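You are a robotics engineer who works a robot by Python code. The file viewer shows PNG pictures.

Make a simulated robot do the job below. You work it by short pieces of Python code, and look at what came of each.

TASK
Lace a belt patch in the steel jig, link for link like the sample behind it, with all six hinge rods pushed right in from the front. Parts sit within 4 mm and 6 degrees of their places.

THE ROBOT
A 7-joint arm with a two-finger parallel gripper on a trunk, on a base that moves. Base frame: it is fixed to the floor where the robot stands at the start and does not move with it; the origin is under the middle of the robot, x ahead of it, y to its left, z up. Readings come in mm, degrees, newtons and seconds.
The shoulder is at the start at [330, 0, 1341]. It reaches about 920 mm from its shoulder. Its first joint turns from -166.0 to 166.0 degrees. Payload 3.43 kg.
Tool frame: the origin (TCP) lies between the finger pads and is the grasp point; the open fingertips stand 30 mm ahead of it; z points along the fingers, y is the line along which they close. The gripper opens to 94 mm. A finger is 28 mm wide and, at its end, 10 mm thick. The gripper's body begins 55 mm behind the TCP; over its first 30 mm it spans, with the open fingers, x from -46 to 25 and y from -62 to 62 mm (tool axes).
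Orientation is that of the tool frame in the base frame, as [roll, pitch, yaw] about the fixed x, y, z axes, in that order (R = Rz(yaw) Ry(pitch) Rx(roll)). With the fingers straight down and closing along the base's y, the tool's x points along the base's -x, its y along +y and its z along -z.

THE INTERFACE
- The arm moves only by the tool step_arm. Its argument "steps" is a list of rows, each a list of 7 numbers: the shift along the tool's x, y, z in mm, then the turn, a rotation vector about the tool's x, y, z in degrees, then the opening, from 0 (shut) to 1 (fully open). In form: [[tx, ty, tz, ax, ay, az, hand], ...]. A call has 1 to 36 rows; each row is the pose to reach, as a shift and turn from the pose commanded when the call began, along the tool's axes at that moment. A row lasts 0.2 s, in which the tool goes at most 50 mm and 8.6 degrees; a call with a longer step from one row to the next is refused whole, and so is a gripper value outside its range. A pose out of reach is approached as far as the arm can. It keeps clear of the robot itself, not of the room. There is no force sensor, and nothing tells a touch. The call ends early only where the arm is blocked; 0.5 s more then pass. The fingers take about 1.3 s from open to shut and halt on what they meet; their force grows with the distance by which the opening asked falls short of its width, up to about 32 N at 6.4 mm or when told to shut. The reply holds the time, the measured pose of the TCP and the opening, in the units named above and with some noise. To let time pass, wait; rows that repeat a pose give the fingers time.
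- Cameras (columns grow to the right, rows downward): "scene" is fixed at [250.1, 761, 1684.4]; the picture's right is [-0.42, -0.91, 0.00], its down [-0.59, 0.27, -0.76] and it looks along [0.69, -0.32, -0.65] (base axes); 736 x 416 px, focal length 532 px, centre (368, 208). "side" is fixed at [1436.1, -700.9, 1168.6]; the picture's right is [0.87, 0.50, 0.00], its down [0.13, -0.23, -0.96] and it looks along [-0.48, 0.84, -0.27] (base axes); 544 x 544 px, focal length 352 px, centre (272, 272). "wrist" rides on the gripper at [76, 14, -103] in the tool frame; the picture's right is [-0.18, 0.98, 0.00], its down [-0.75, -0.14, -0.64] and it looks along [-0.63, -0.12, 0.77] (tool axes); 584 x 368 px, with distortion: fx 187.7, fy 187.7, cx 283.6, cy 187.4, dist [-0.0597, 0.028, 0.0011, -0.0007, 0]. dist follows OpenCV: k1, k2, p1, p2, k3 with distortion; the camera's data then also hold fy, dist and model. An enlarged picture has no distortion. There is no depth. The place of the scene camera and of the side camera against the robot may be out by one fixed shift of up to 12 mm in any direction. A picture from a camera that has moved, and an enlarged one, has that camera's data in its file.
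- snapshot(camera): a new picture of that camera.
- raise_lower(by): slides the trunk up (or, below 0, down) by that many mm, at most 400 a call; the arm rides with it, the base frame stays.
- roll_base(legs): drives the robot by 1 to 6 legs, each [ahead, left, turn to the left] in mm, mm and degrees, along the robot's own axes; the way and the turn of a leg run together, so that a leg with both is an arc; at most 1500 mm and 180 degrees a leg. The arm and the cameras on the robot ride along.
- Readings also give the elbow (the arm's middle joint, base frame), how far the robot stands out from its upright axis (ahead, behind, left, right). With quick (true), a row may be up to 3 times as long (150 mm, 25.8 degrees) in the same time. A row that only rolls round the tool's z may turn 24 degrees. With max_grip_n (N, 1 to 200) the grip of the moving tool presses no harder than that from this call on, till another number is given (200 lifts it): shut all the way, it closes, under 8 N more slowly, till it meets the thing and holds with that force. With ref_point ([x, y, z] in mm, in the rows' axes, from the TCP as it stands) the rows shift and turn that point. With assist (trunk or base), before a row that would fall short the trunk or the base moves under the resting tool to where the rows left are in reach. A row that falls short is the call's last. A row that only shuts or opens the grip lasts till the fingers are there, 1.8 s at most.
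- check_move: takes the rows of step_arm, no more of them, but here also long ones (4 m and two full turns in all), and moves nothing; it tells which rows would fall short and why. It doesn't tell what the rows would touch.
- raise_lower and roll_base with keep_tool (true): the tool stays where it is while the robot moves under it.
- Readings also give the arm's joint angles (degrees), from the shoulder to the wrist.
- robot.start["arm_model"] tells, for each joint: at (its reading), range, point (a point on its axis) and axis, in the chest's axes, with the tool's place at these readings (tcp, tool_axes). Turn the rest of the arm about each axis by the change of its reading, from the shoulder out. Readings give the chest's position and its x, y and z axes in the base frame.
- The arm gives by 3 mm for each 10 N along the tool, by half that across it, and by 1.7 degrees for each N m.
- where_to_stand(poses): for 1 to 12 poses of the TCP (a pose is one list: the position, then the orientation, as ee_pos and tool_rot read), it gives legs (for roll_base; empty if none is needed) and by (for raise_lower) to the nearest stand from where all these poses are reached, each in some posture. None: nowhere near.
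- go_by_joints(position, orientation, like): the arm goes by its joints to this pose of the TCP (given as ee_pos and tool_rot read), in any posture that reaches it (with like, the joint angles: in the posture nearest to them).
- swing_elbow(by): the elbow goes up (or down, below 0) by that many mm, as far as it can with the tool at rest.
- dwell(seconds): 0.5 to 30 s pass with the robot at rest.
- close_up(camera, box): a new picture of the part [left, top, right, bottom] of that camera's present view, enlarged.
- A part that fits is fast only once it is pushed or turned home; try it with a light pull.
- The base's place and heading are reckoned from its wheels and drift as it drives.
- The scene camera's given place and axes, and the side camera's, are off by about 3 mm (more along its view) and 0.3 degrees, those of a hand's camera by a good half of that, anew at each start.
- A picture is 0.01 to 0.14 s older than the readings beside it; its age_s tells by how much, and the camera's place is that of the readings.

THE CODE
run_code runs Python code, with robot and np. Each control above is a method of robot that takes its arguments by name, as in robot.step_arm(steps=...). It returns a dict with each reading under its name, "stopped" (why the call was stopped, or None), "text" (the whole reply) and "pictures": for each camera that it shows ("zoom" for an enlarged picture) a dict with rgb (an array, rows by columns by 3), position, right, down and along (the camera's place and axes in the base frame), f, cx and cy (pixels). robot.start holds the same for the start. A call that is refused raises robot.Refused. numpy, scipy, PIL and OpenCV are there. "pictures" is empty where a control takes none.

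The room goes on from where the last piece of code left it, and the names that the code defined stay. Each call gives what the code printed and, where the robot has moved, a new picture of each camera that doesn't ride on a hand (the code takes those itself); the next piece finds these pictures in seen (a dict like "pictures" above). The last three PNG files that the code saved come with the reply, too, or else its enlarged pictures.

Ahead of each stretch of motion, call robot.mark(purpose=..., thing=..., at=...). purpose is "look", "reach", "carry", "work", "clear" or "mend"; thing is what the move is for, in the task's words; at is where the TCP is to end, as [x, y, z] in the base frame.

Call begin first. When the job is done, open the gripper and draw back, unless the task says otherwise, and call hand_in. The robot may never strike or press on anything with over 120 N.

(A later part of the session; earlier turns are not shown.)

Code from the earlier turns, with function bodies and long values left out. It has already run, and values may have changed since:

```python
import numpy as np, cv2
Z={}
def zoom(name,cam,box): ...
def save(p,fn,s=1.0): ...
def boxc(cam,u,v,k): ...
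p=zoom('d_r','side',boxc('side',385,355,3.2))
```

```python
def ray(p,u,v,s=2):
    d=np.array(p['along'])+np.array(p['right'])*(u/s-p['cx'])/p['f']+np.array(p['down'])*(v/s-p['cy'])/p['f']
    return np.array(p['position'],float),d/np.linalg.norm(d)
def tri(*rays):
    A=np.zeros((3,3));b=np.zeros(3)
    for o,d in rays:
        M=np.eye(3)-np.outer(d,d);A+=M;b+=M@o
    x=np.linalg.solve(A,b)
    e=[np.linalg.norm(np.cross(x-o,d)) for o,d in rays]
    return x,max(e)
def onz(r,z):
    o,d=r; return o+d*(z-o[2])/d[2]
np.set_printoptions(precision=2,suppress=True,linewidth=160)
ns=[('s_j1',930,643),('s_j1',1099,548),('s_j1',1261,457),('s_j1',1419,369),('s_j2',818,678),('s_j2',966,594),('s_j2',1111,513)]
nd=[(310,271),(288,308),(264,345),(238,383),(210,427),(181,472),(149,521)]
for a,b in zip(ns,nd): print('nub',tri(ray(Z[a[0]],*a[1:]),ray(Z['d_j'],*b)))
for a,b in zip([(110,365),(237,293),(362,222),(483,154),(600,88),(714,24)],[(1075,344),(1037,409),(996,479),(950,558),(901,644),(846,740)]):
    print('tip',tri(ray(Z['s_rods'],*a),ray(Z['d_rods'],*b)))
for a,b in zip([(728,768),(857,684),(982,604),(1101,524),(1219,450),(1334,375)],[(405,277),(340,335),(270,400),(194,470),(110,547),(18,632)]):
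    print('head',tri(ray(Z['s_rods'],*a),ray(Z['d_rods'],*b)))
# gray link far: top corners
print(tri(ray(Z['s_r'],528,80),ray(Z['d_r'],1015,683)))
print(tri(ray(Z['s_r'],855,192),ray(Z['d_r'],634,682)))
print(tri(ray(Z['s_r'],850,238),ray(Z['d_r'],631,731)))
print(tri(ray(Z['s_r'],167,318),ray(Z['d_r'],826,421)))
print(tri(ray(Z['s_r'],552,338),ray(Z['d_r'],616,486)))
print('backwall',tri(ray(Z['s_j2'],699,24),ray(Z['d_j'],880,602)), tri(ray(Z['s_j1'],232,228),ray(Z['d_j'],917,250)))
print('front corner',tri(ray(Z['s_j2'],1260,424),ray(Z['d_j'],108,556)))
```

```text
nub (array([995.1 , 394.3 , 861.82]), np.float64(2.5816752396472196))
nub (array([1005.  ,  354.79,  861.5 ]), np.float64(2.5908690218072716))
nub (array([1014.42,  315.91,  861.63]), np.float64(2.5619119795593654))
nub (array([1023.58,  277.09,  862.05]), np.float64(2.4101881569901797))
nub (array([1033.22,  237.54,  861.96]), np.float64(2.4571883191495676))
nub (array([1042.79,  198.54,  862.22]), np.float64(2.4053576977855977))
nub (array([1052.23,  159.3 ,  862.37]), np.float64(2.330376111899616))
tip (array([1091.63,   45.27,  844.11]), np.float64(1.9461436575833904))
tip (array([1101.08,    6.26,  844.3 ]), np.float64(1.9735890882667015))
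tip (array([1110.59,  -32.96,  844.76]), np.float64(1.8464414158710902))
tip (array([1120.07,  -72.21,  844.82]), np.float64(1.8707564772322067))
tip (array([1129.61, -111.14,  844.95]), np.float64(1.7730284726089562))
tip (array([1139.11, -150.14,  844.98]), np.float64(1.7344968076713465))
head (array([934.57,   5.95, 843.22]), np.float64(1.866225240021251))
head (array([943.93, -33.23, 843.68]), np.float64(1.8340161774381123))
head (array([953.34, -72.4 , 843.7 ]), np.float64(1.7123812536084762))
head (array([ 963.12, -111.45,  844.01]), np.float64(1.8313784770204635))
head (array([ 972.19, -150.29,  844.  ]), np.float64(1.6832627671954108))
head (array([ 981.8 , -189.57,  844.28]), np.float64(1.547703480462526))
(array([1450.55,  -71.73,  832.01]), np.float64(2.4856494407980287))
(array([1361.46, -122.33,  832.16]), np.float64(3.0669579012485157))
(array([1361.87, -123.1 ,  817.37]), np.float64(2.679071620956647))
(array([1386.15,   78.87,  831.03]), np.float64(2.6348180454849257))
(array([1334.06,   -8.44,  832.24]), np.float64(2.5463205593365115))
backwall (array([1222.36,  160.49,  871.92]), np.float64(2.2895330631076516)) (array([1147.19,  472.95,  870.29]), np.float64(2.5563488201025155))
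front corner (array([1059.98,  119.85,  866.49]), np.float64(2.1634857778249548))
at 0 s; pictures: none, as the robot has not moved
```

```python
src=r'''
import numpy as np, cv2
from scipy.spatial.transform import Rotation as Rot
from scipy.optimize import least_squares
from scipy.ndimage import map_coordinates, gaussian_filter
def rz(d):
    c,s=np.cos(np.radians(d)),np.sin(np.radians(d)); return np.array([[c,-s,0],[s,c,0],[0,0,1.]])
def rv(v): return Rot.from_rotvec(np.radians(v)).as_matrix()
def T_(R,p):
    T=np.eye(4);T[:3,:3]=R;T[:3,3]=p;return T
def D6(v): return T_(rv(v[3:6]),v[:3])
def inv(T): return T_(T[:3,:3].T,-T[:3,:3].T@T[:3,3])
def ap(T,P): return np.asarray(P)@T[:3,:3].T+T[:3,3]
def camT(p):
    R=np.array([p['right'],p['down'],p['along']],float).T
    U,_,V=np.linalg.svd(R); return T_(U@V,p['position'])
def projc(p,Q):
    x=Q[:,0]/Q[:,2];y=Q[:,1]/Q[:,2]
    if p.get('dist') is not None and np.any(p['dist']):
        k1,k2,p1,p2,k3=p['dist'];r2=x*x+y*y;k=1+k1*r2+k2*r2*r2+k3*r2**3
        x,y=x*k+2*p1*x*y+p2*(r2+2*x*x),y*k+p1*(r2+2*y*y)+2*p2*x*y
    return np.c_[p['cx']+p['f']*x,p['cy']+p.get('fy',p['f'])*y]
# solids: ('b',lo,hi) box ; ('c',x0,x1,y,z,r) cylinder along x
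def hit(solids,P,C,eps=0.35):
    D=C-P;L=np.linalg.norm(D,axis=1);D=D/L[:,None];occ=np.zeros(len(P),bool)
    Di=1/np.where(np.abs(D)<1e-9,1e-9,D)
    for s in solids:
        if s[0]=='b':
            lo=np.array(s[1])+0.12;hi=np.array(s[2])-0.12
            a=(lo-P)*Di;b=(hi-P)*Di
            t0=np.minimum(a,b).max(1);t1=np.maximum(a,b).min(1)
        else:
            _,x0,x1,y,z,r=s;r=r-0.12
            a=(x0+.12-P[:,0])*Di[:,0];b=(x1-.12-P[:,0])*Di[:,0]
            oy=P[:,1]-y;oz=P[:,2]-z;A=D[:,1]**2+D[:,2]**2+1e-12;B=oy*D[:,1]+oz*D[:,2];Cc=oy*oy+oz*oz-r*r
            ds=B*B-A*Cc;sq=np.sqrt(np.maximum(ds,0))
            t0=np.maximum(np.minimum(a,b),(-B-sq)/A);t1=np.minimum(np.maximum(a,b),(-B+sq)/A);t1=np.where(ds>0,t1,-1e9)
        occ|=(t1>np.maximum(t0,eps))&(t0<L)
    return occ
def seg(a,b,n,m=0.12):
    a=np.array(a,float);b=np.array(b,float);t=np.linspace(m,1-m,n)[:,None]
    d=(b-a)/(np.linalg.norm(b-a)+1e-9); return a+(b-a)*t,np.tile(d,(n,1))
def arc(x,y,z,r,a0,a1,n):
    t=np.radians(np.linspace(a0,a1,n)); return np.c_[np.full(n,x),y+r*np.cos(t),z+r*np.sin(t)],np.c_[np.zeros(n),-np.sin(t),np.cos(t)]
def sil(C,y,z,r,sg):
    d=np.array([C[1]-y,C[2]-z]);a=np.arctan2(d[1],d[0])+sg*np.arccos(min(1,r/np.linalg.norm(d)))
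    return y+r*np.cos(a),z+r*np.sin(a)
def pack(E):
    return np.vstack([e[0][0] for e in E]),np.vstack([e[0][1] for e in E]),np.concatenate([np.full(len(e[0][0]),e[1]) for e in E])
# link frame: x along rod, y along pitch, z up from underside
def knk(G,n):
    out=[]
    for i in range(n):
        xc=(i-(n-1)/2)*G['slot']; out.append((xc,1 if i%2==0 else -1))
    return out
def link_solids(G,kind):
    n=8 if kind[1]=='L' else 4; hl=(n*G['slot']-G['gap'])/2;h=G['h'];w=G['wb'];k=G['kw']/2
    S=[('b',(-hl,-w,0),(hl,w,h))]
    for xc,s in knk(G,n):
        ys=sorted([s*(w-1),s*G['p']/2]); S.append(('b',(xc-k,ys[0],0),(xc+k,ys[1],h))); S.append(('c',xc-k,xc+k,s*G['p']/2,h/2,h/2))
    if kind[0]=='b': S.append(('b',(-hl+G['fe'],-G['ft']/2,h-1),(hl-G['fe'],G['ft']/2,h+G['fh'])))
    if kind[0]=='g': S.append(('b',(-hl+1.5,-8,h-1),(hl-1.5,8,h+1.5)))
    return S
def link_edges(G,kind,C):
    n=8 if kind[1]=='L' else 4; hl=(n*G['slot']-G['gap'])/2;h=G['h'];w=G['wb'];k=G['kw']/2;r=h/2;q=G['p']/2;E=[]
    for xc,s in knk(G,n):
        for e in(-1,1):
            x=xc+e*k; face=(C[0]-x)*e>0
            E.append((seg((x,s*w,h),(x,s*q,h),4),1))
            E.append((arc(x,s*q,r,r,90,90-s*165,12),1))
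            E.append((arc(x,s*q,r,G['hr'],0,340,14),1 if face else 0))
            E.append((seg((x,s*w,0),(x,s*q,0),2),.3))
        for sg in(-1,1):
            y,z=sil(C,s*q,r,r,sg); E.append((seg((xc-k,y,z),(xc+k,y,z),5,.2),(1 if z>4 else .3) if (y-s*q)*s>0 else 0))
        E.append((seg((xc-k,-s*w,h),(xc+k,-s*w,h),5),1))
        E.append((seg((xc-k,-s*w,0),(xc+k,-s*w,0),3),.2))
    for e in(-1,1):
        E.append((seg((e*hl,-w,h),(e*hl,w,h),8),1)); E.append((seg((e*hl,-w,0),(e*hl,w,0),5),.3))
        E.append((seg((e*hl,e*w,0),(e*hl,e*w,h),5),1))
    if kind[0]=='b':
        f=G['ft']/2;H=h+G['fh'];x=hl-G['fe'];s=1 if C[1]<0 else -1
        E.append((seg((-x,s*f,H),(x,s*f,H),20),.3))
        E.append((seg((-x,-s*f,h),(x,-s*f,h),20),.5))
    return pack(E)
def prep(p):
    if 'sm' not in p:
        im=p['rgb'].astype(np.float32); p['sm']=[gaussian_filter(im[...,c],0.7) for c in range(3)]
    return p['sm']
def search(p,uv,tn,R,thr=5.,ref=None):
    sm=prep(p);nr=np.c_[-tn[:,1],tn[:,0]];s=np.arange(-R-1,R+1.01,0.5)
    prof=0
    for t in(-1.2,0,1.2):
        X=uv[:,0,None]+nr[:,0,None]*s+tn[:,0,None]*t-.5;Y=uv[:,1,None]+nr[:,1,None]*s+tn[:,1,None]*t-.5
        prof=prof+np.stack([map_coordinates(c,[Y,X],order=1,mode='nearest') for c in sm],-1)/3
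    g=np.linalg.norm(prof[:,2:]-prof[:,:-2],axis=2);s=s[1:-1]
    pk=np.zeros_like(g,bool);pk[:,1:-1]=(g[:,1:-1]>=g[:,2:])&(g[:,1:-1]>g[:,:-2])
    sc=np.where(pk,np.sqrt(g)*np.exp(-s**2/(2*(R*.7)**2)),0);j=np.clip(sc.argmax(1),1,len(s)-2);i=np.arange(len(j))
    a,b,c=g[i,j-1],g[i,j],g[i,j+1];o=np.clip(.5*(a-c)/np.minimum(a-2*b+c,-1e-6),-.5,.5)
    off=s[j]+o*.5; ok=(sc[i,j]>0)&(b>thr)
    return uv+nr*off[:,None],nr,ok,np.clip(b/25,0,1)
def match(p,Tc,To,edges,solids,others,R):
    C=ap(inv(To),Tc[:3,3]);P,Tn,W=edges(C)
    vis=(W>0)&~hit(solids,P,C);Pw=ap(To,P)
    for T2,S2 in others:
        i2=inv(T2);idx=np.where(vis)[0]
        if len(idx): vis[idx]&=~hit(S2,ap(i2,Pw[idx]),ap(i2,Tc[:3,3]))
    M=inv(Tc)@To;Q=ap(M,P);uv=projc(p,Q);tn=projc(p,ap(M,P+Tn*.1))-uv;ln=np.linalg.norm(tn,axis=1);tn/=ln[:,None]+1e-12
    H,Wd=p['rgb'].shape[:2]
    vis&=(Q[:,2]>20)&(uv[:,0]>3)&(uv[:,0]<Wd-3)&(uv[:,1]>3)&(uv[:,1]<H-3)&(ln*10*Q[:,2]/p['f']>.2)
    idx=np.where(vis)[0]
    if len(idx)==0: return dict(idx=idx,m=np.zeros((0,2)),n=np.zeros((0,2)),w=np.zeros(0),C=C,uv=np.zeros((0,2)),nv=0)
    m,nr,ok,st=search(p,uv[idx],tn[idx],R)
    return dict(idx=idx[ok],m=m[ok],n=nr[ok],w=np.sqrt(W[idx]*st)[ok],C=C,uv=uv[idx],nv=len(idx))
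def resid(p,Tc,To,edges,M,P=None):
    if len(M['idx'])==0: return np.zeros(0)
    if P is None: P=edges(M['C'])[0]
    return ((projc(p,ap(inv(Tc)@To,P[M['idx']]))-M['m'])*M['n']).sum(1)*M['w']
def draw(p,Ms,s=2,crop=None):
    im=cv2.resize(p['rgb'],None,fx=s,fy=s,interpolation=cv2.INTER_CUBIC)
    for M in Ms:
        for u,v in M['uv']: cv2.circle(im,(int((u*s-.5)*8),int((v*s-.5)*8)),10,(255,0,255),-1,cv2.LINE_AA,3)
    return im
'''
open('fit.py','w').write(src); exec(src)
G=dict(slot=12.8,gap=0.6,h=16,wb=11,kw=11,p=40,hr=4,ft=5,fh=25,fe=0.5)
S0=robot.start['pictures']['scene']; D0=robot.start['pictures']['side']
# rough centres (top face) in the first scene picture
rough={'gL1':(180,301),'yL1':(203,352),'wS1':(258,318),'wS2':(301,358),'bL1':(257,277),'bL2':(309,295),'gS1':(289,237),'wS3':(396,283),'wS4':(451,245),'gS2':(454,172),'gL2':(497,156),'yL2':(435,138),'yL3':(465,120),'wS5':(510,134)}
for k,(u,v) in rough.items():
    c=onz(ray(S0,u,v,1),832); zoom('s_'+k,'scene',boxc('scene',u,v,6))
    ud,vd=projc(D0,ap(inv(camT(D0)),[c]))[0]; zoom('d_'+k,'side',boxc('side',ud,vd,6)); print(k,c,ud,vd)
ims=[Z['s_'+k]['rgb'][:,150:586] for k in rough]+[np.zeros((416,436,3),np.uint8)]
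save(np.vstack([np.hstack(ims[i*5:i*5+5]) for i in range(3)]),'a.png',0.8)
```

```text
gL1 [1051.97  818.59  832.  ] 368.1967975183587 253.85882995239413
yL1 [909.16 800.23 832.  ] 335.72629014986876 251.21486131340527
wS1 [943.4 684.9 832. ] 334.01903515608376 257.0565933037367
wS2 [820.45 637.35 832.  ] 302.7666056919874 256.0006985404721
bL1 [1050.6   657.17  832.  ] 357.0417582263356 261.43038793879265
bL2 [957.13 572.64 832.  ] 327.3622251333646 263.0569330288214
gS1 [1140.92  555.93  832.  ] 373.2021553165633 270.11963053818533
wS3 [911.59 393.74 832.  ] 297.0385262470819 272.0737041692943
wS4 [961.89 227.6  832.  ] 288.2310132991048 286.63968273175567
gS2 [1198.65   74.19  832.  ] 346.1041427153406 318.50780778446
gL2 [1212.96  -74.37  832.  ] 329.59066636221144 344.7174452267758
yL2 [1364.45   37.01  832.  ] 416.5905784234517 340.00930064144734
yL3 [1413.7   -97.17  832.  ] 435.06501655278237 377.1573856877262
wS5 [1291.18 -175.22  832.  ] 351.6801828409812 379.3612359962574
at 0 s; pictures: a.png
```

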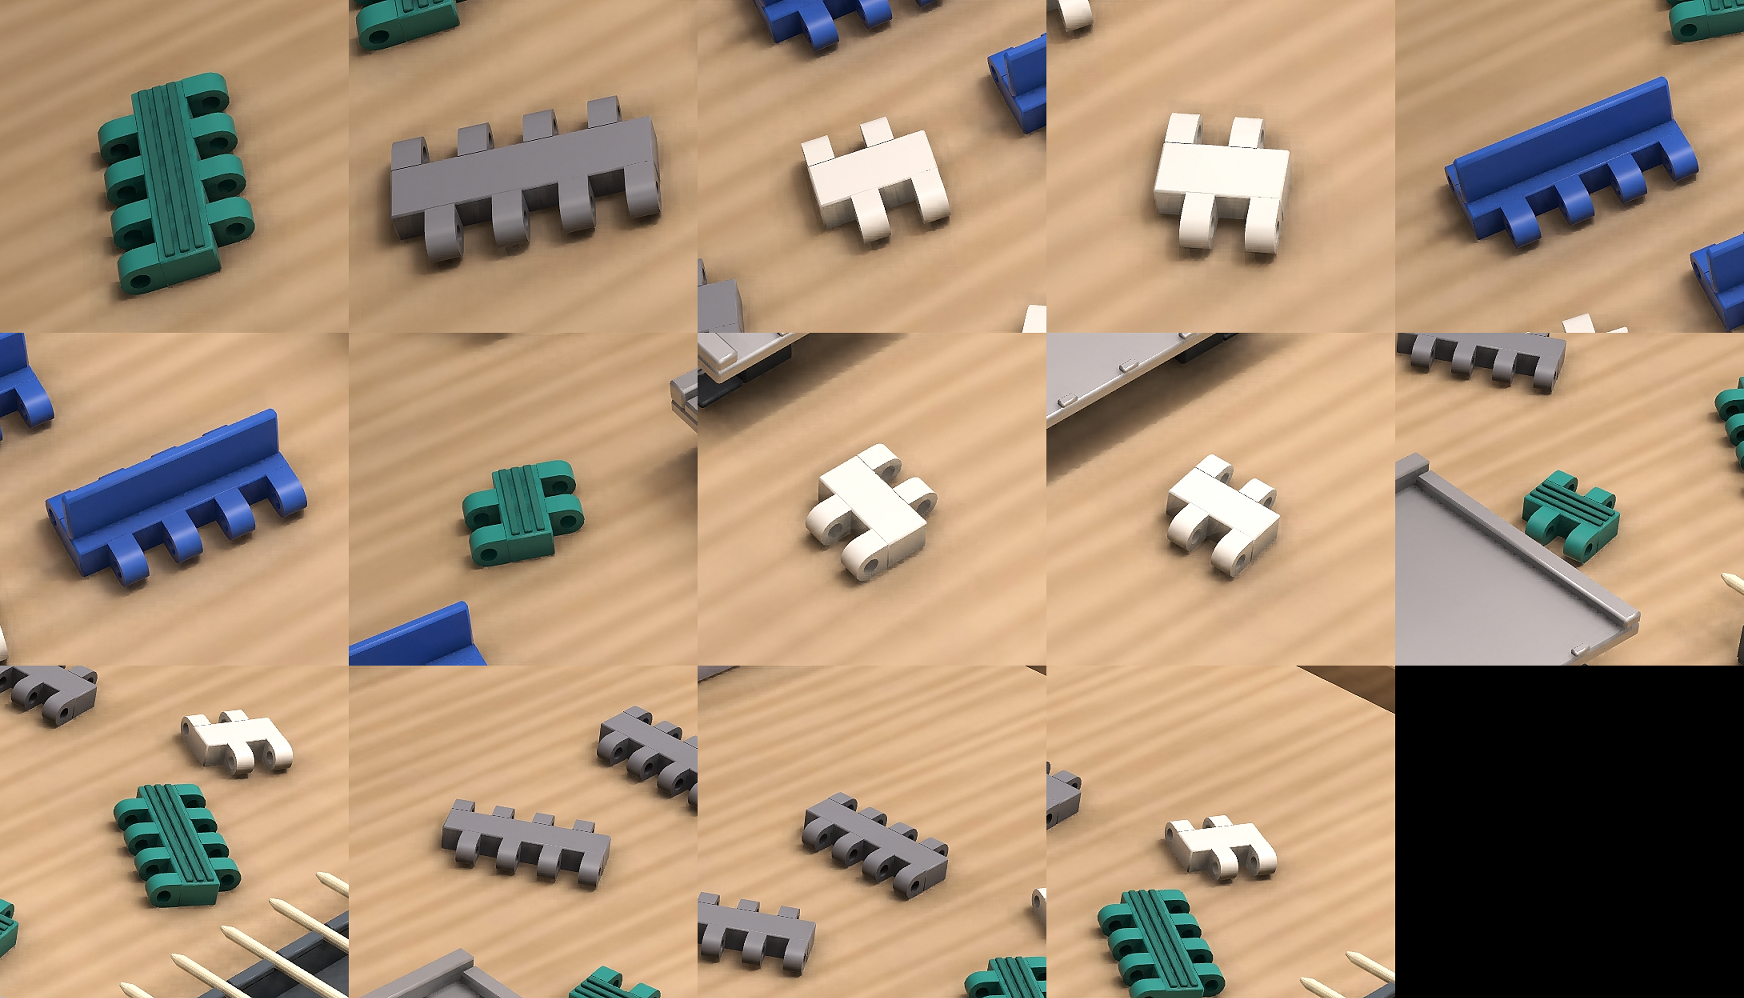

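```python
ends={'gL1':((156,86),(190,252)),'yL1':((392,193),(654,143)),'wS1':((816,186),(931,150)),'wS2':((1159,167),(1286,174)),'bL1':((1466,208),(1672,120)),'bL2':((70,532),(277,452)),'gS1':((514,467),(530,537)),'wS3':((839,464),(907,524)),'wS4':((1183,482),(1265,521)),'gS2':((1534,492),(1608,523)),'gL2':((156,787),(198,882)),'yL2':((449,818),(606,847)),'yL3':((816,804),(936,862)),'wS5':((1201,737),(1266,728))}
LP={}
for i,(k,e) in enumerate(ends.items()):
    P=[onz(ray(Z['s_'+k],u/.8-(i%5)*436+150,v/.8-(i//5)*416,1),832) for u,v in e]
    d=P[0]-P[1];c=(P[0]+P[1])/2;LP[k]=np.array([c[0],c[1],np.degrees(np.arctan2(d[1],d[0]))]);print(k,LP[k],np.linalg.norm(d))
def LT(v,z): return T_(rz(v[2]),[v[0],v[1],z])
zt=816.
# first: scene only, pose only
for R in(8,6,4,3):
  for k in LP:
    p=Z['s_'+k];Tc=camT(p);ed=lambda C:link_edges(G,k,C)
    M=match(p,Tc,LT(LP[k],zt),ed,link_solids(G,k),[],R);P=ed(M['C'])[0]
    LP[k]=least_squares(lambda v:resid(p,Tc,LT(v,zt),ed,M,P),LP[k],loss='cauchy',f_scale=R/4).x
ims=[]
for k in LP:
    p=Z['s_'+k];M=match(p,camT(p),LT(LP[k],zt),lambda C:link_edges(G,k,C),link_solids(G,k),[],3);ims.append(draw(p,[M],1.5)[100:540,270:830])
save(np.vstack([np.hstack(ims[i*3:i*3+3]) for i in range(2)]),'a.png')
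save(np.vstack([np.hstack(ims[6+i*3:9+i*3]) for i in range(2)]),'b.png')
```

```text
gL1 [1052.31  819.34   -1.29] 98.67279682526427
yL1 [908.35 800.    78.7 ] 99.6555236481935
wS1 [942.33 684.4   87.9 ] 48.42019043884018
wS2 [818.46 637.37  61.83] 49.494809692234334
bL1 [1052.23  656.17   97.63] 99.05073984954815
bL2 [961.16 570.89  93.08] 96.99207585422923
gS1 [1139.68  556.99   -9.36] 50.756717622527056
wS3 [914.38 392.04  14.64] 45.437062731380045
wS4 [960.07 227.14  29.08] 44.53994374658293
gS2 [1191.84   77.66   28.07] 47.43153822242364
gL2 [1211.33  -74.69  -20.6 ] 96.25353991907932
yL2 [1363.14   35.2    46.27] 97.94043137924629
yL3 [1412.37  -98.55   18.77] 97.33754050440243
wS5 [1386.22 -254.44   79.78] 46.13082546544058
at 0 s; pictures: a.png, b.png
```

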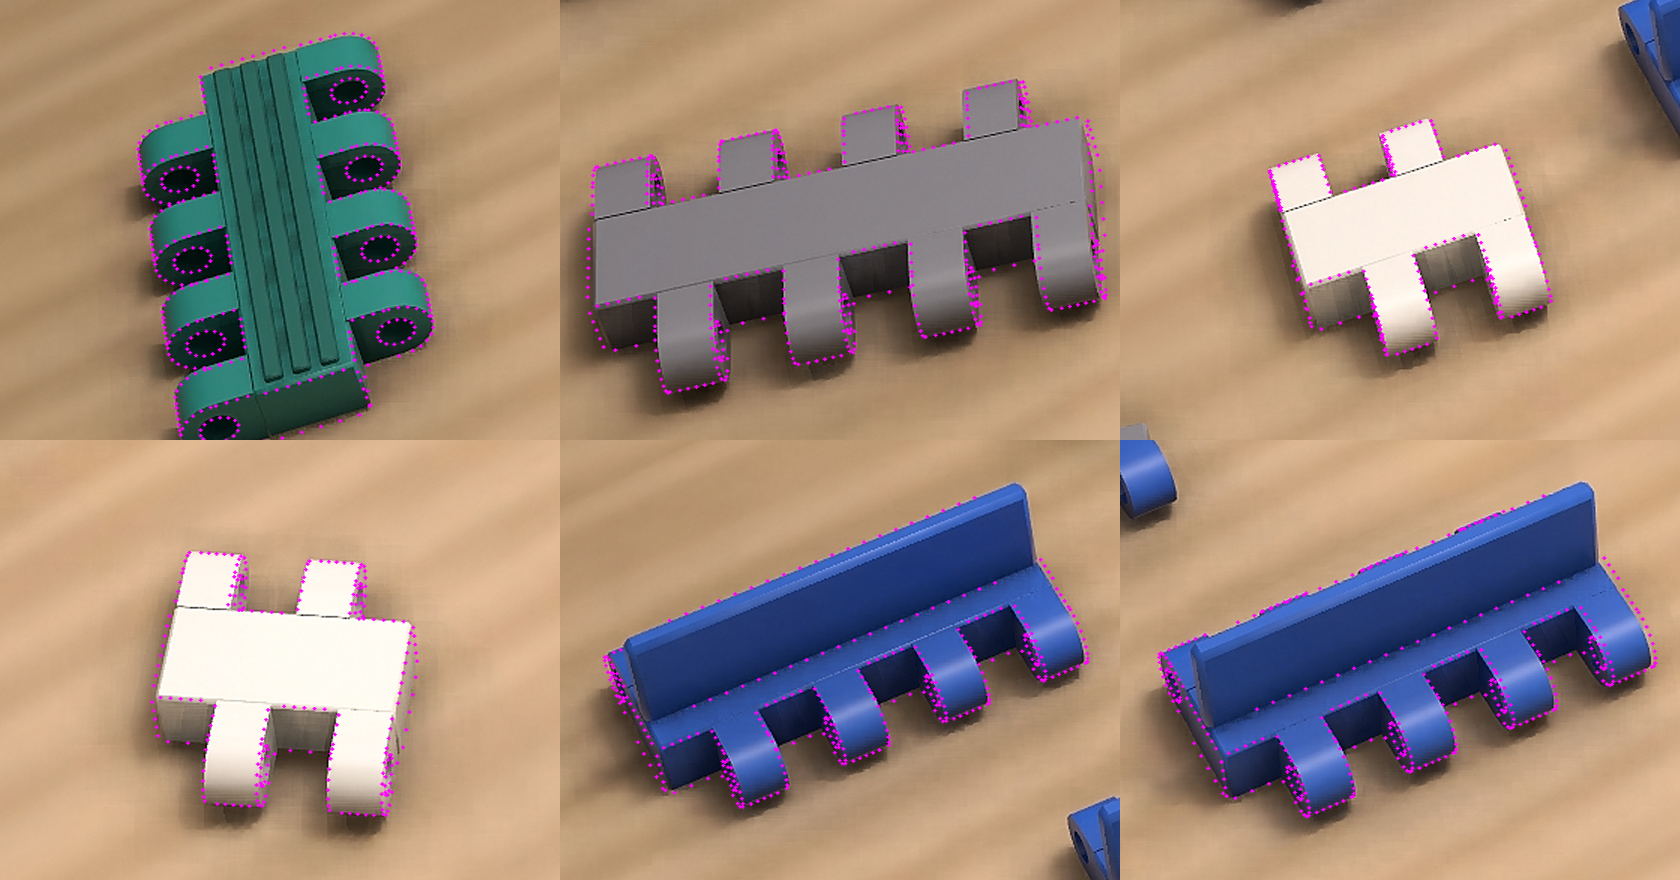

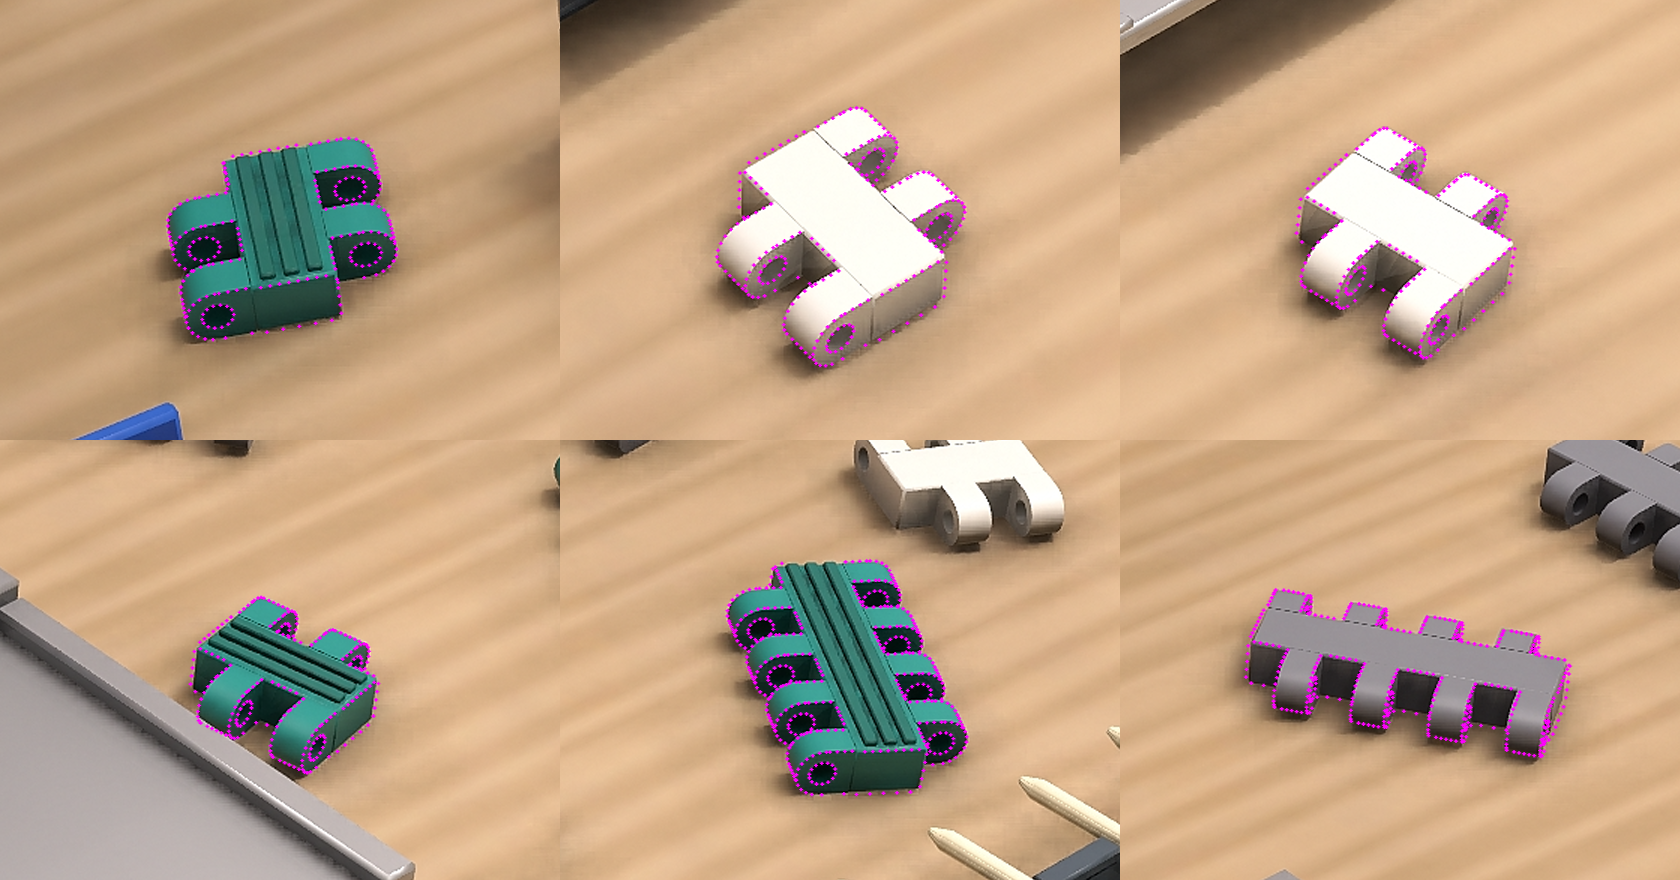

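```python
P=[onz(ray(Z['s_wS5'],u/.8-3*436+150,v/.8-2*416,1),832) for u,v in((1201,837),(1266,828))]
d=P[0]-P[1];c=(P[0]+P[1])/2;LP['wS5']=np.array([c[0],c[1],np.degrees(np.arctan2(d[1],d[0]))])
G.update(slot=12.6,gap=1.6,kw=11)
for R in(8,6,4,3):
  for k in LP:
    p=Z['s_'+k];Tc=camT(p);ed=lambda C:link_edges(G,k,C)
    M=match(p,Tc,LT(LP[k],zt),ed,link_solids(G,k),[],R);P=ed(M['C'])[0]
    LP[k]=least_squares(lambda v:resid(p,Tc,LT(v,zt),ed,M,P),LP[k],loss='cauchy',f_scale=R/4).x
# side camera from the hand-picked pairs
pairs=[((a[0],a[1],a[2]),('d_j',)+b) for a,b in zip(ns,nd)]
cD=np.zeros(6);cS=np.zeros(6)
TD0=camT(D0);TS0=camT(S0)
keysD=['gS2','gL2','yL2','yL3','wS5','wS4','wS3','wS2','yL1','gL1']
def fit_side(R):
    global cD
    Ms=[]
    for k in keysD:
        p=Z['d_'+k];ed=lambda C,k=k:link_edges(G,k,C)
        M=match(p,TD0@D6(cD),LT(LP[k],zt),ed,link_solids(G,k),[(LT(LP[j],zt),link_solids(G,j)) for j in LP if j!=k],R);Ms.append((p,k,M,ed(M['C'])[0]))
    f=lambda v:np.concatenate([resid(p,TD0@D6(v),LT(LP[k],zt),None,M,P) for p,k,M,P in Ms]+[v/np.array([4,4,4,.4,.4,.4])])
    cD=least_squares(f,cD,loss='cauchy',f_scale=R/4).x;print(cD,np.median(np.abs(f(cD))))
    return Ms
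# coarse start from hand-picked side points
obs=[(onz(ray(Z['s_r'],528,80),832),'d_r',(1015,683)),(onz(ray(Z['s_r'],855,192),832),'d_r',(634,682)),(onz(ray(Z['s_r'],167,318),832),'d_r',(826,421)),(onz(ray(Z['s_r'],552,338),832),'d_r',(616,486))]
obs+=[(onz(ray(Z[a[0]],*a[1:]),861.5),'d_j',b) for a,b in zip(ns,nd)]
cD=least_squares(lambda v:np.concatenate([projc(Z[n],ap(inv(TD0@D6(v)),[X]))[0]-np.array(u)/2 for X,n,u in obs]+[v/np.array([4,4,4,.4,.4,.4])]),cD).x;print(cD)
for R in(10,8,6,4,3): Ms=fit_side(R)
ims=[draw(p,[M],1)[100:444] for p,k,M,P in Ms[:9]]
save(np.vstack([np.hstack(ims[i*3:i*3+3]) for i in range(3)]),'a.png')
```

```text
[ 4.51  3.22 -1.18  0.13  0.03 -0.43]
[ 5.03  0.31 -9.93  0.15 -0.14 -0.14] 0.7739381306201786
[  5.44   0.16 -10.61   0.15  -0.18  -0.09] 0.44226629246801474
[  5.5    0.16 -10.77   0.15  -0.18  -0.08] 0.39597492410426516
[  5.5    0.13 -10.82   0.15  -0.18  -0.09] 0.3529932840157458
[  5.48   0.12 -10.87   0.15  -0.18  -0.09] 0.33166949747738855
at 0 s; pictures: a.png
```

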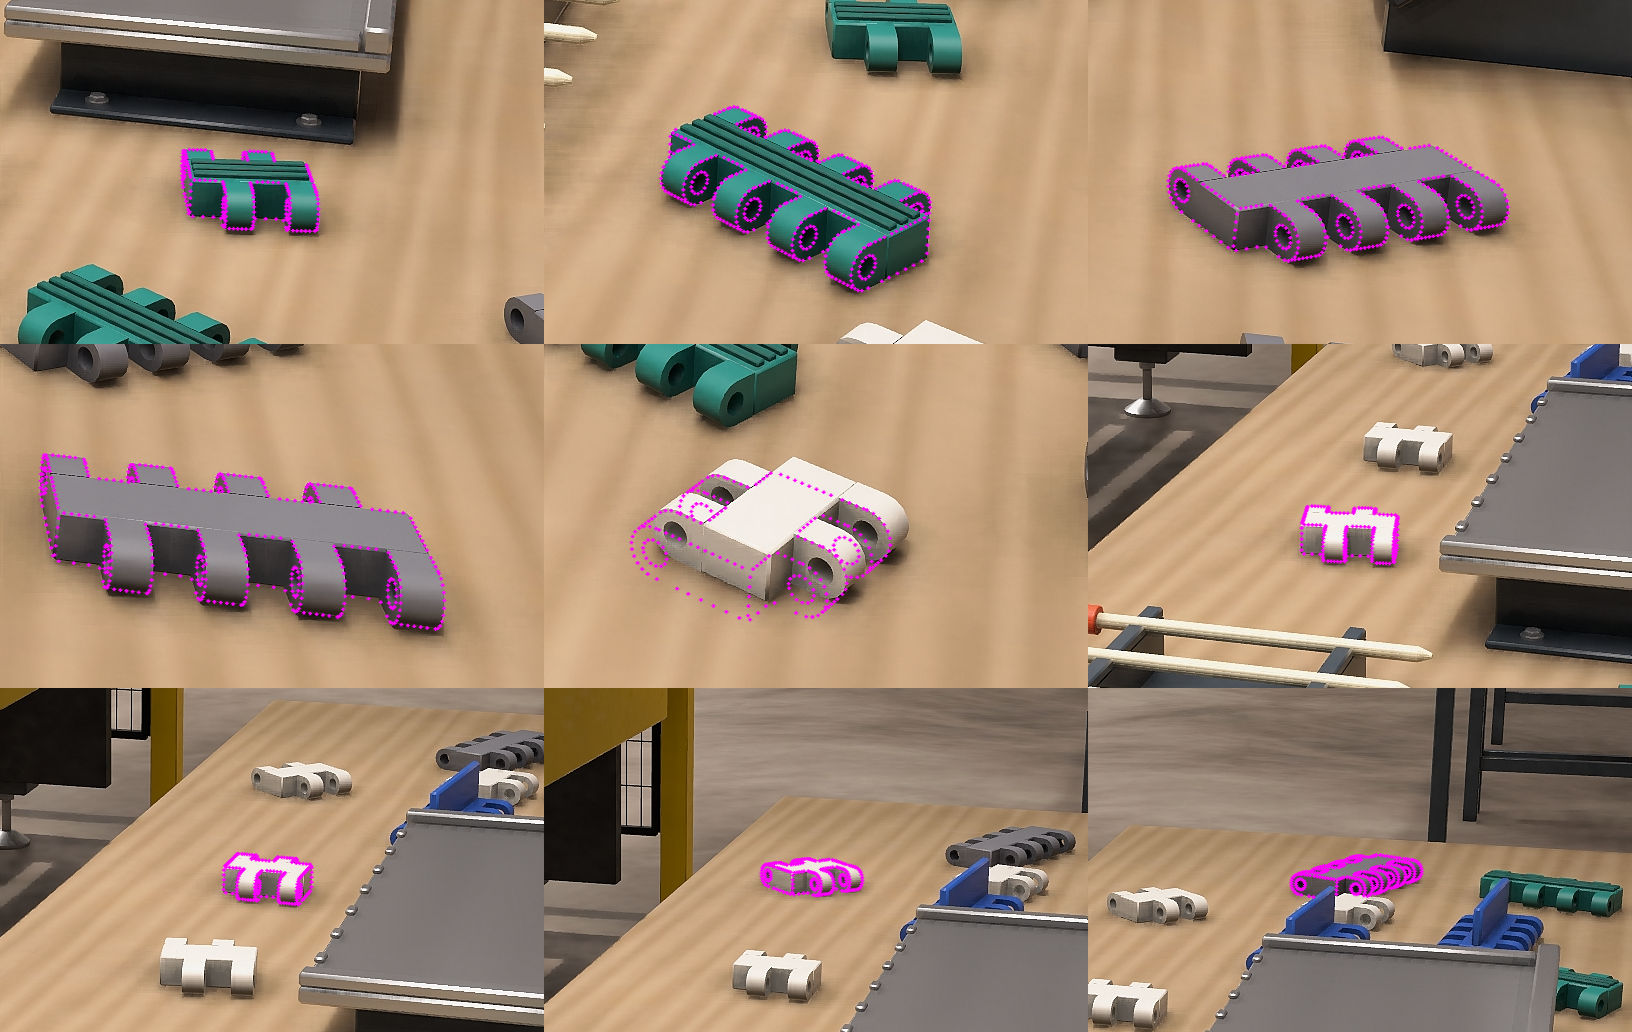

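```python
def rayT(p,Tc,u,v,s=2):
    d=Tc[:3,:3]@np.array([(u/s-p['cx'])/p['f'],(v/s-p['cy'])/p['f'],1]);return Tc[:3,3].copy(),d/np.linalg.norm(d)
P=[onz(rayT(Z['d_r'],TD0@D6(cD),*u),832) for u in((340,650),(246,723))]
d=P[0]-P[1];c=(P[0]+P[1])/2;LP['wS5']=np.array([c[0],c[1],np.degrees(np.arctan2(d[1],d[0]))]);print(LP['wS5'])
names=list(LP);gk=['slot','gap','h','wb','kw','hr']
def unpack(x):
    g=dict(G);g.update(zip(gk,x[:6]));return g,x[6],x[7:13],x[13:19],{k:x[19+3*i:22+3*i] for i,k in enumerate(names)}
x=np.r_[[G[k] for k in gk],zt,cS,cD,np.concatenate([LP[k] for k in names])]
import time
for R in(5,3,2.5):
    t0=time.time()
    g,z_,cs,cd,lp=unpack(x);Ms=[]
    for k in names:
        for c,Tc in(('s',TS0@D6(cs)),('d',TD0@D6(cd))):
            if c=='d' and k not in keysD: continue
            p=Z[c+'_'+k]
            Ms.append((c,k,p,match(p,Tc,LT(lp[k],z_),lambda C:link_edges(g,k,C),link_solids(g,k),[(LT(lp[j],z_),link_solids(g,j)) for j in names if j!=k and c=='d'],R)))
    cache={}
    def f(x):
        g,z_,cs,cd,lp=unpack(x);key=tuple(x[:6])
        if key not in cache: cache[key]=[link_edges(g,k,M['C'])[0] for c,k,p,M in Ms]
        TT={'s':TS0@D6(cs),'d':TD0@D6(cd)};sg=np.array([2,2,3,.2,.2,.2])
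        return np.concatenate([resid(p,TT[c],LT(lp[k],z_),None,M,P) for (c,k,p,M),P in zip(Ms,cache[key])]+[cs/sg,cd/sg])
    x=least_squares(f,x,loss='soft_l1',f_scale=.5,x_scale='jac',max_nfev=12).x
    g,z_,cs,cd,lp=unpack(x);print({k:round(g[k],2) for k in gk},z_,cs,cd,np.median(np.abs(f(x))),time.time()-t0)
G.update(g);zt=z_;cS=cs;cD=cd;LP=lp
for k in LP: print(k,LP[k])
```

```text
[1286.41 -172.68   77.57]
{'slot': np.float64(12.48), 'gap': np.float64(1.16), 'h': np.float64(15.62), 'wb': np.float64(11.11), 'kw': np.float64(11.09), 'hr': np.float64(3.94)} 817.6207201518148 [ 0.8   0.41  6.29 -0.06  0.03  0.15] [ 0.18 -2.12  2.59  0.13  0.03 -0.06] 0.210420382656354 14.022346496582031
{'slot': np.float64(12.47), 'gap': np.float64(1.04), 'h': np.float64(15.58), 'wb': np.float64(11.15), 'kw': np.float64(11.1), 'hr': np.float64(3.95)} 816.5601116093424 [ 0.81  0.04  8.54 -0.08  0.03  0.17] [ 0.24 -0.84  3.15  0.13  0.06 -0.07] 0.19757324808573068 6.3590710163116455
{'slot': np.float64(12.47), 'gap': np.float64(0.99), 'h': np.float64(15.56), 'wb': np.float64(11.16), 'kw': np.float64(11.1), 'hr': np.float64(3.95)} 816.5856700574909 [ 0.83  0.04  8.8  -0.08  0.04  0.17] [ 0.25 -0.83  3.35  0.13  0.06 -0.07] 0.19554790692943722 6.721161603927612
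gL1 [1051.21  816.13   -2.52]
yL1 [910.15 796.96  80.25]
wS1 [942.28 682.01  88.3 ]
wS2 [819.16 635.61  60.78]
bL1 [1054.08  653.08   96.29]
bL2 [959.98 569.19  95.31]
gS1 [1137.67  554.96   -9.77]
wS3 [910.35 393.55  11.85]
wS4 [956.87 228.95  23.35]
gS2 [1188.38   78.25   25.56]
gL2 [1204.83  -71.34  -20.37]
yL2 [1357.14   37.33   47.05]
yL3 [1402.72  -94.45   17.21]
wS5 [1278.97 -167.53   77.23]
at 0 s; pictures: none, as the robot has not moved
```

```python
TS=TS0@D6(cS);TD=TD0@D6(cD)
def rs(n,u,v,s=2): return rayT(Z[n],TS if n[0]=='s' else TD,u,v,s)
N=np.array([tri(rs(*a),rs('d_j',*b))[0] for a,b in zip(ns,nd)]);print(N,np.linalg.norm(np.diff(N,axis=0),axis=1))
d=N[0]-N[-1];yawJ=np.degrees(np.arctan2(d[1],d[0]))-90;print(yawJ,np.linalg.norm(d)/6)
TJ=T_(rz(yawJ),N.mean(0));J=lambda X:ap(inv(TJ),X)
print('bw top outer R',J(tri(rs('s_j2',699,24),rs('d_j',880,602))[0]),'L',J(tri(rs('s_j1',232,228),rs('d_j',917,250))[0]))
print('sw R front top',J(tri(rs('s_j2',1260,424),rs('d_j',108,556))[0]))
print('sw L front inner top',J(tri(rs('s_j1',805,708),rs('d_j',322,236))[0]))
for zf in(N[:,2].mean()-2,N[:,2].mean()-3):
  print('floor',zf)
  for nm,a in {'back-right corner':('s_j2',703,104),'back floor':('s_j2',0,446),'back floor2':('s_j1',332,269),'right wall front':('s_j2',1222,462),'left front':('s_j1',805,733),'leftwall floor':('d_j',322,254),'leftwall floor back':('d_j',868,290),'front edge':('s_j1',1020,605)}.items():
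    print(nm,J(onz(rs(*a),zf)))
tips=np.array([tri(rs('s_rods',*a),rs('d_rods',*b))[0] for a,b in zip([(110,365),(237,293),(362,222),(483,154),(600,88),(714,24)],[(1075,344),(1037,409),(996,479),(950,558),(901,644),(846,740)])])
heads=np.array([tri(rs('s_rods',*a),rs('d_rods',*b))[0] for a,b in zip([(728,768),(857,684),(982,604),(1101,524),(1219,450),(1334,375)],[(405,277),(340,335),(270,400),(194,470),(110,547),(18,632)])])
print(J(tips),J(heads))
print('table edge',[J(onz(rayT(S0,TS,u,v,1),zt)) for u,v in((662,167),(310,414),(472,72),(32,250))])
for k in LP: print(k,J([LP[k][0],LP[k][1],zt]),LP[k][2]-yawJ)
print('robot',J([0,0,0]),J([330,0,1341]))
print('sample',[J(onz(rayT(S0,TS,u,v,1),zt)) for u,v in((295,200),(383,158))], J(tri(rs('s_sample',470,15,1),rs('d_sample',516,178,1))[0]),J(tri(rs('s_sample',590,237,1),rs('d_sample',100,413,1))[0]))
```

```text
[[ 993.71  395.42  864.11]
 [1003.43  356.28  863.64]
 [1012.69  317.76  863.61]
 [1021.68  279.29  863.87]
 [1031.15  240.08  863.61]
 [1040.55  201.43  863.7 ]
 [1049.83  162.53  863.68]] [40.33 39.62 39.51 40.33 39.78 39.99]
13.548956257150962 39.926736461547726
bw top outer R [ 165.2  -159.52    9.09] L [165.67 159.22   8.69]
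sw R front top [  -1.89 -159.54    3.87]
sw L front inner top [ -1.38 149.61   3.39]
floor 861.7432129820396
back-right corner [ 153.28 -151.06   -2.  ]
back floor [155.69  39.09  -2.  ]
back floor2 [153.94 144.45  -2.  ]
right wall front [  -0.83 -150.53   -2.  ]
left front [ -1.63 150.18  -2.  ]
leftwall floor [ -1.38 148.66  -2.  ]
leftwall floor back [153.33 151.92  -2.  ]
front edge [-0.34 99.15 -2.  ]
floor 860.7432129820396
back-right corner [ 154.25 -152.03   -3.  ]
back floor [156.65  38.35  -3.  ]
back floor2 [154.91 143.84  -3.  ]
right wall front [  -0.06 -151.51   -3.  ]
left front [ -0.85 149.57  -3.  ]
leftwall floor [ -1.95 152.55  -3.  ]
leftwall floor back [153.27 155.83  -3.  ]
front edge [ 0.43 98.49 -3.  ]
[[  11.28 -238.95  -18.84]
 [  11.25 -278.77  -18.85]
 [  11.23 -318.81  -18.61]
 [  11.16 -358.9   -18.77]
 [  11.24 -398.71  -18.86]
 [  11.26 -438.61  -19.07]] [[-150.3  -239.39  -19.56]
 [-150.5  -279.37  -19.32]
 [-150.63 -319.38  -19.52]
 [-150.39 -359.39  -19.44]
 [-150.77 -399.06  -19.68]
 [-150.74 -439.32  -19.66]]
table edge [array([-203.77, -715.55,  -47.16]), array([-205.74,  437.19,  -47.16]), array([ 514.86, -728.05,  -47.16]), array([520.73, 716.51, -47.16])]
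gL1 [154.37 515.34 -47.16] -16.066797732798452
yL1 [ 12.75 529.75 -47.16] 66.69808476305904
wS1 [ 17.05 410.47 -47.16] 74.74827053969223
wS2 [-113.51  394.2   -47.16] 47.233109600069525
bL1 [118.97 356.15 -47.16] 82.7425998465415
bL2 [  7.83 296.64 -47.16] 81.75675094815811
gS1 [177.24 241.18 -47.16] -23.321204609763
wS3 [-81.57 137.52 -47.16] -1.7002494299913593
wS4 [-74.9  -33.4  -47.16] 9.79718405963959
gS2 [ 114.86 -234.15  -47.16] 12.010846551282931
gL2 [  95.81 -383.42  -47.16] -33.92392998119871
yL2 [ 269.33 -313.46  -47.16] 33.49795021306428
yL3 [ 282.78 -452.25  -47.16] 3.6573939592562965
wS5 [ 145.35 -494.31  -47.16] 63.682732497266045
robot [-1058.78   -31.81  -863.74] [-737.96 -109.12  477.26]
sample [array([299.55, 148.42, -47.16]), array([ 303.17, -144.01,  -47.16])] [ 470.06 -182.59  128.82] [ 298.89 -180.32  -12.69]
at 0 s; pictures: none, as the robot has not moved
```

```python
TJ[2,3]=861.6
p=zoom('d_grip','side',boxc('side',46,180,6)); save(p,'a.png',2)
p=zoom('w_f1','wrist',[300,100,460,230]); save(p,'b.png',2)
p=zoom('d_base','side',[0,250,250,500]); save(p,'c.png',1.5)
def pose(xyzJ,ang=0):
    X=ap(TJ,xyzJ); return [*map(float,X),180.,0.,float((180+yawJ+ang+180)%360-180)]
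jp={k:(ap(inv(TJ),[LP[k][0],LP[k][1],zt]),LP[k][2]-yawJ) for k in LP}
def pk(k): return pose(jp[k][0]+[0,0,35],jp[k][1])
jig=[pose([130,120,40]),pose([130,-120,40]),pose([-170,100,35]),pose([-170,-100,35]),pose([-155,-440,10])]
print(robot.where_to_stand(poses=jig+[pk(k) for k in('gL1','yL1','wS2','yL3','wS5','yL2')])['text'])
print(robot.where_to_stand(poses=jig[:4]+[pk(k) for k in('gL1','yL1','wS2','gS1')])['text'])
print(robot.where_to_stand(poses=jig+[pk(k) for k in('yL3','wS5','yL2')])['text'])
```

```text
legs: [[675.0, 300.0, 0.0]]
by: 0.0
legs: [[375.0, 450.0, 0.0]]
by: 0.0
legs: [[600.0, 0.0, 0.0]]
by: 0.0
at 0 s; pictures: scene, side, a.png, b.png, c.png
```

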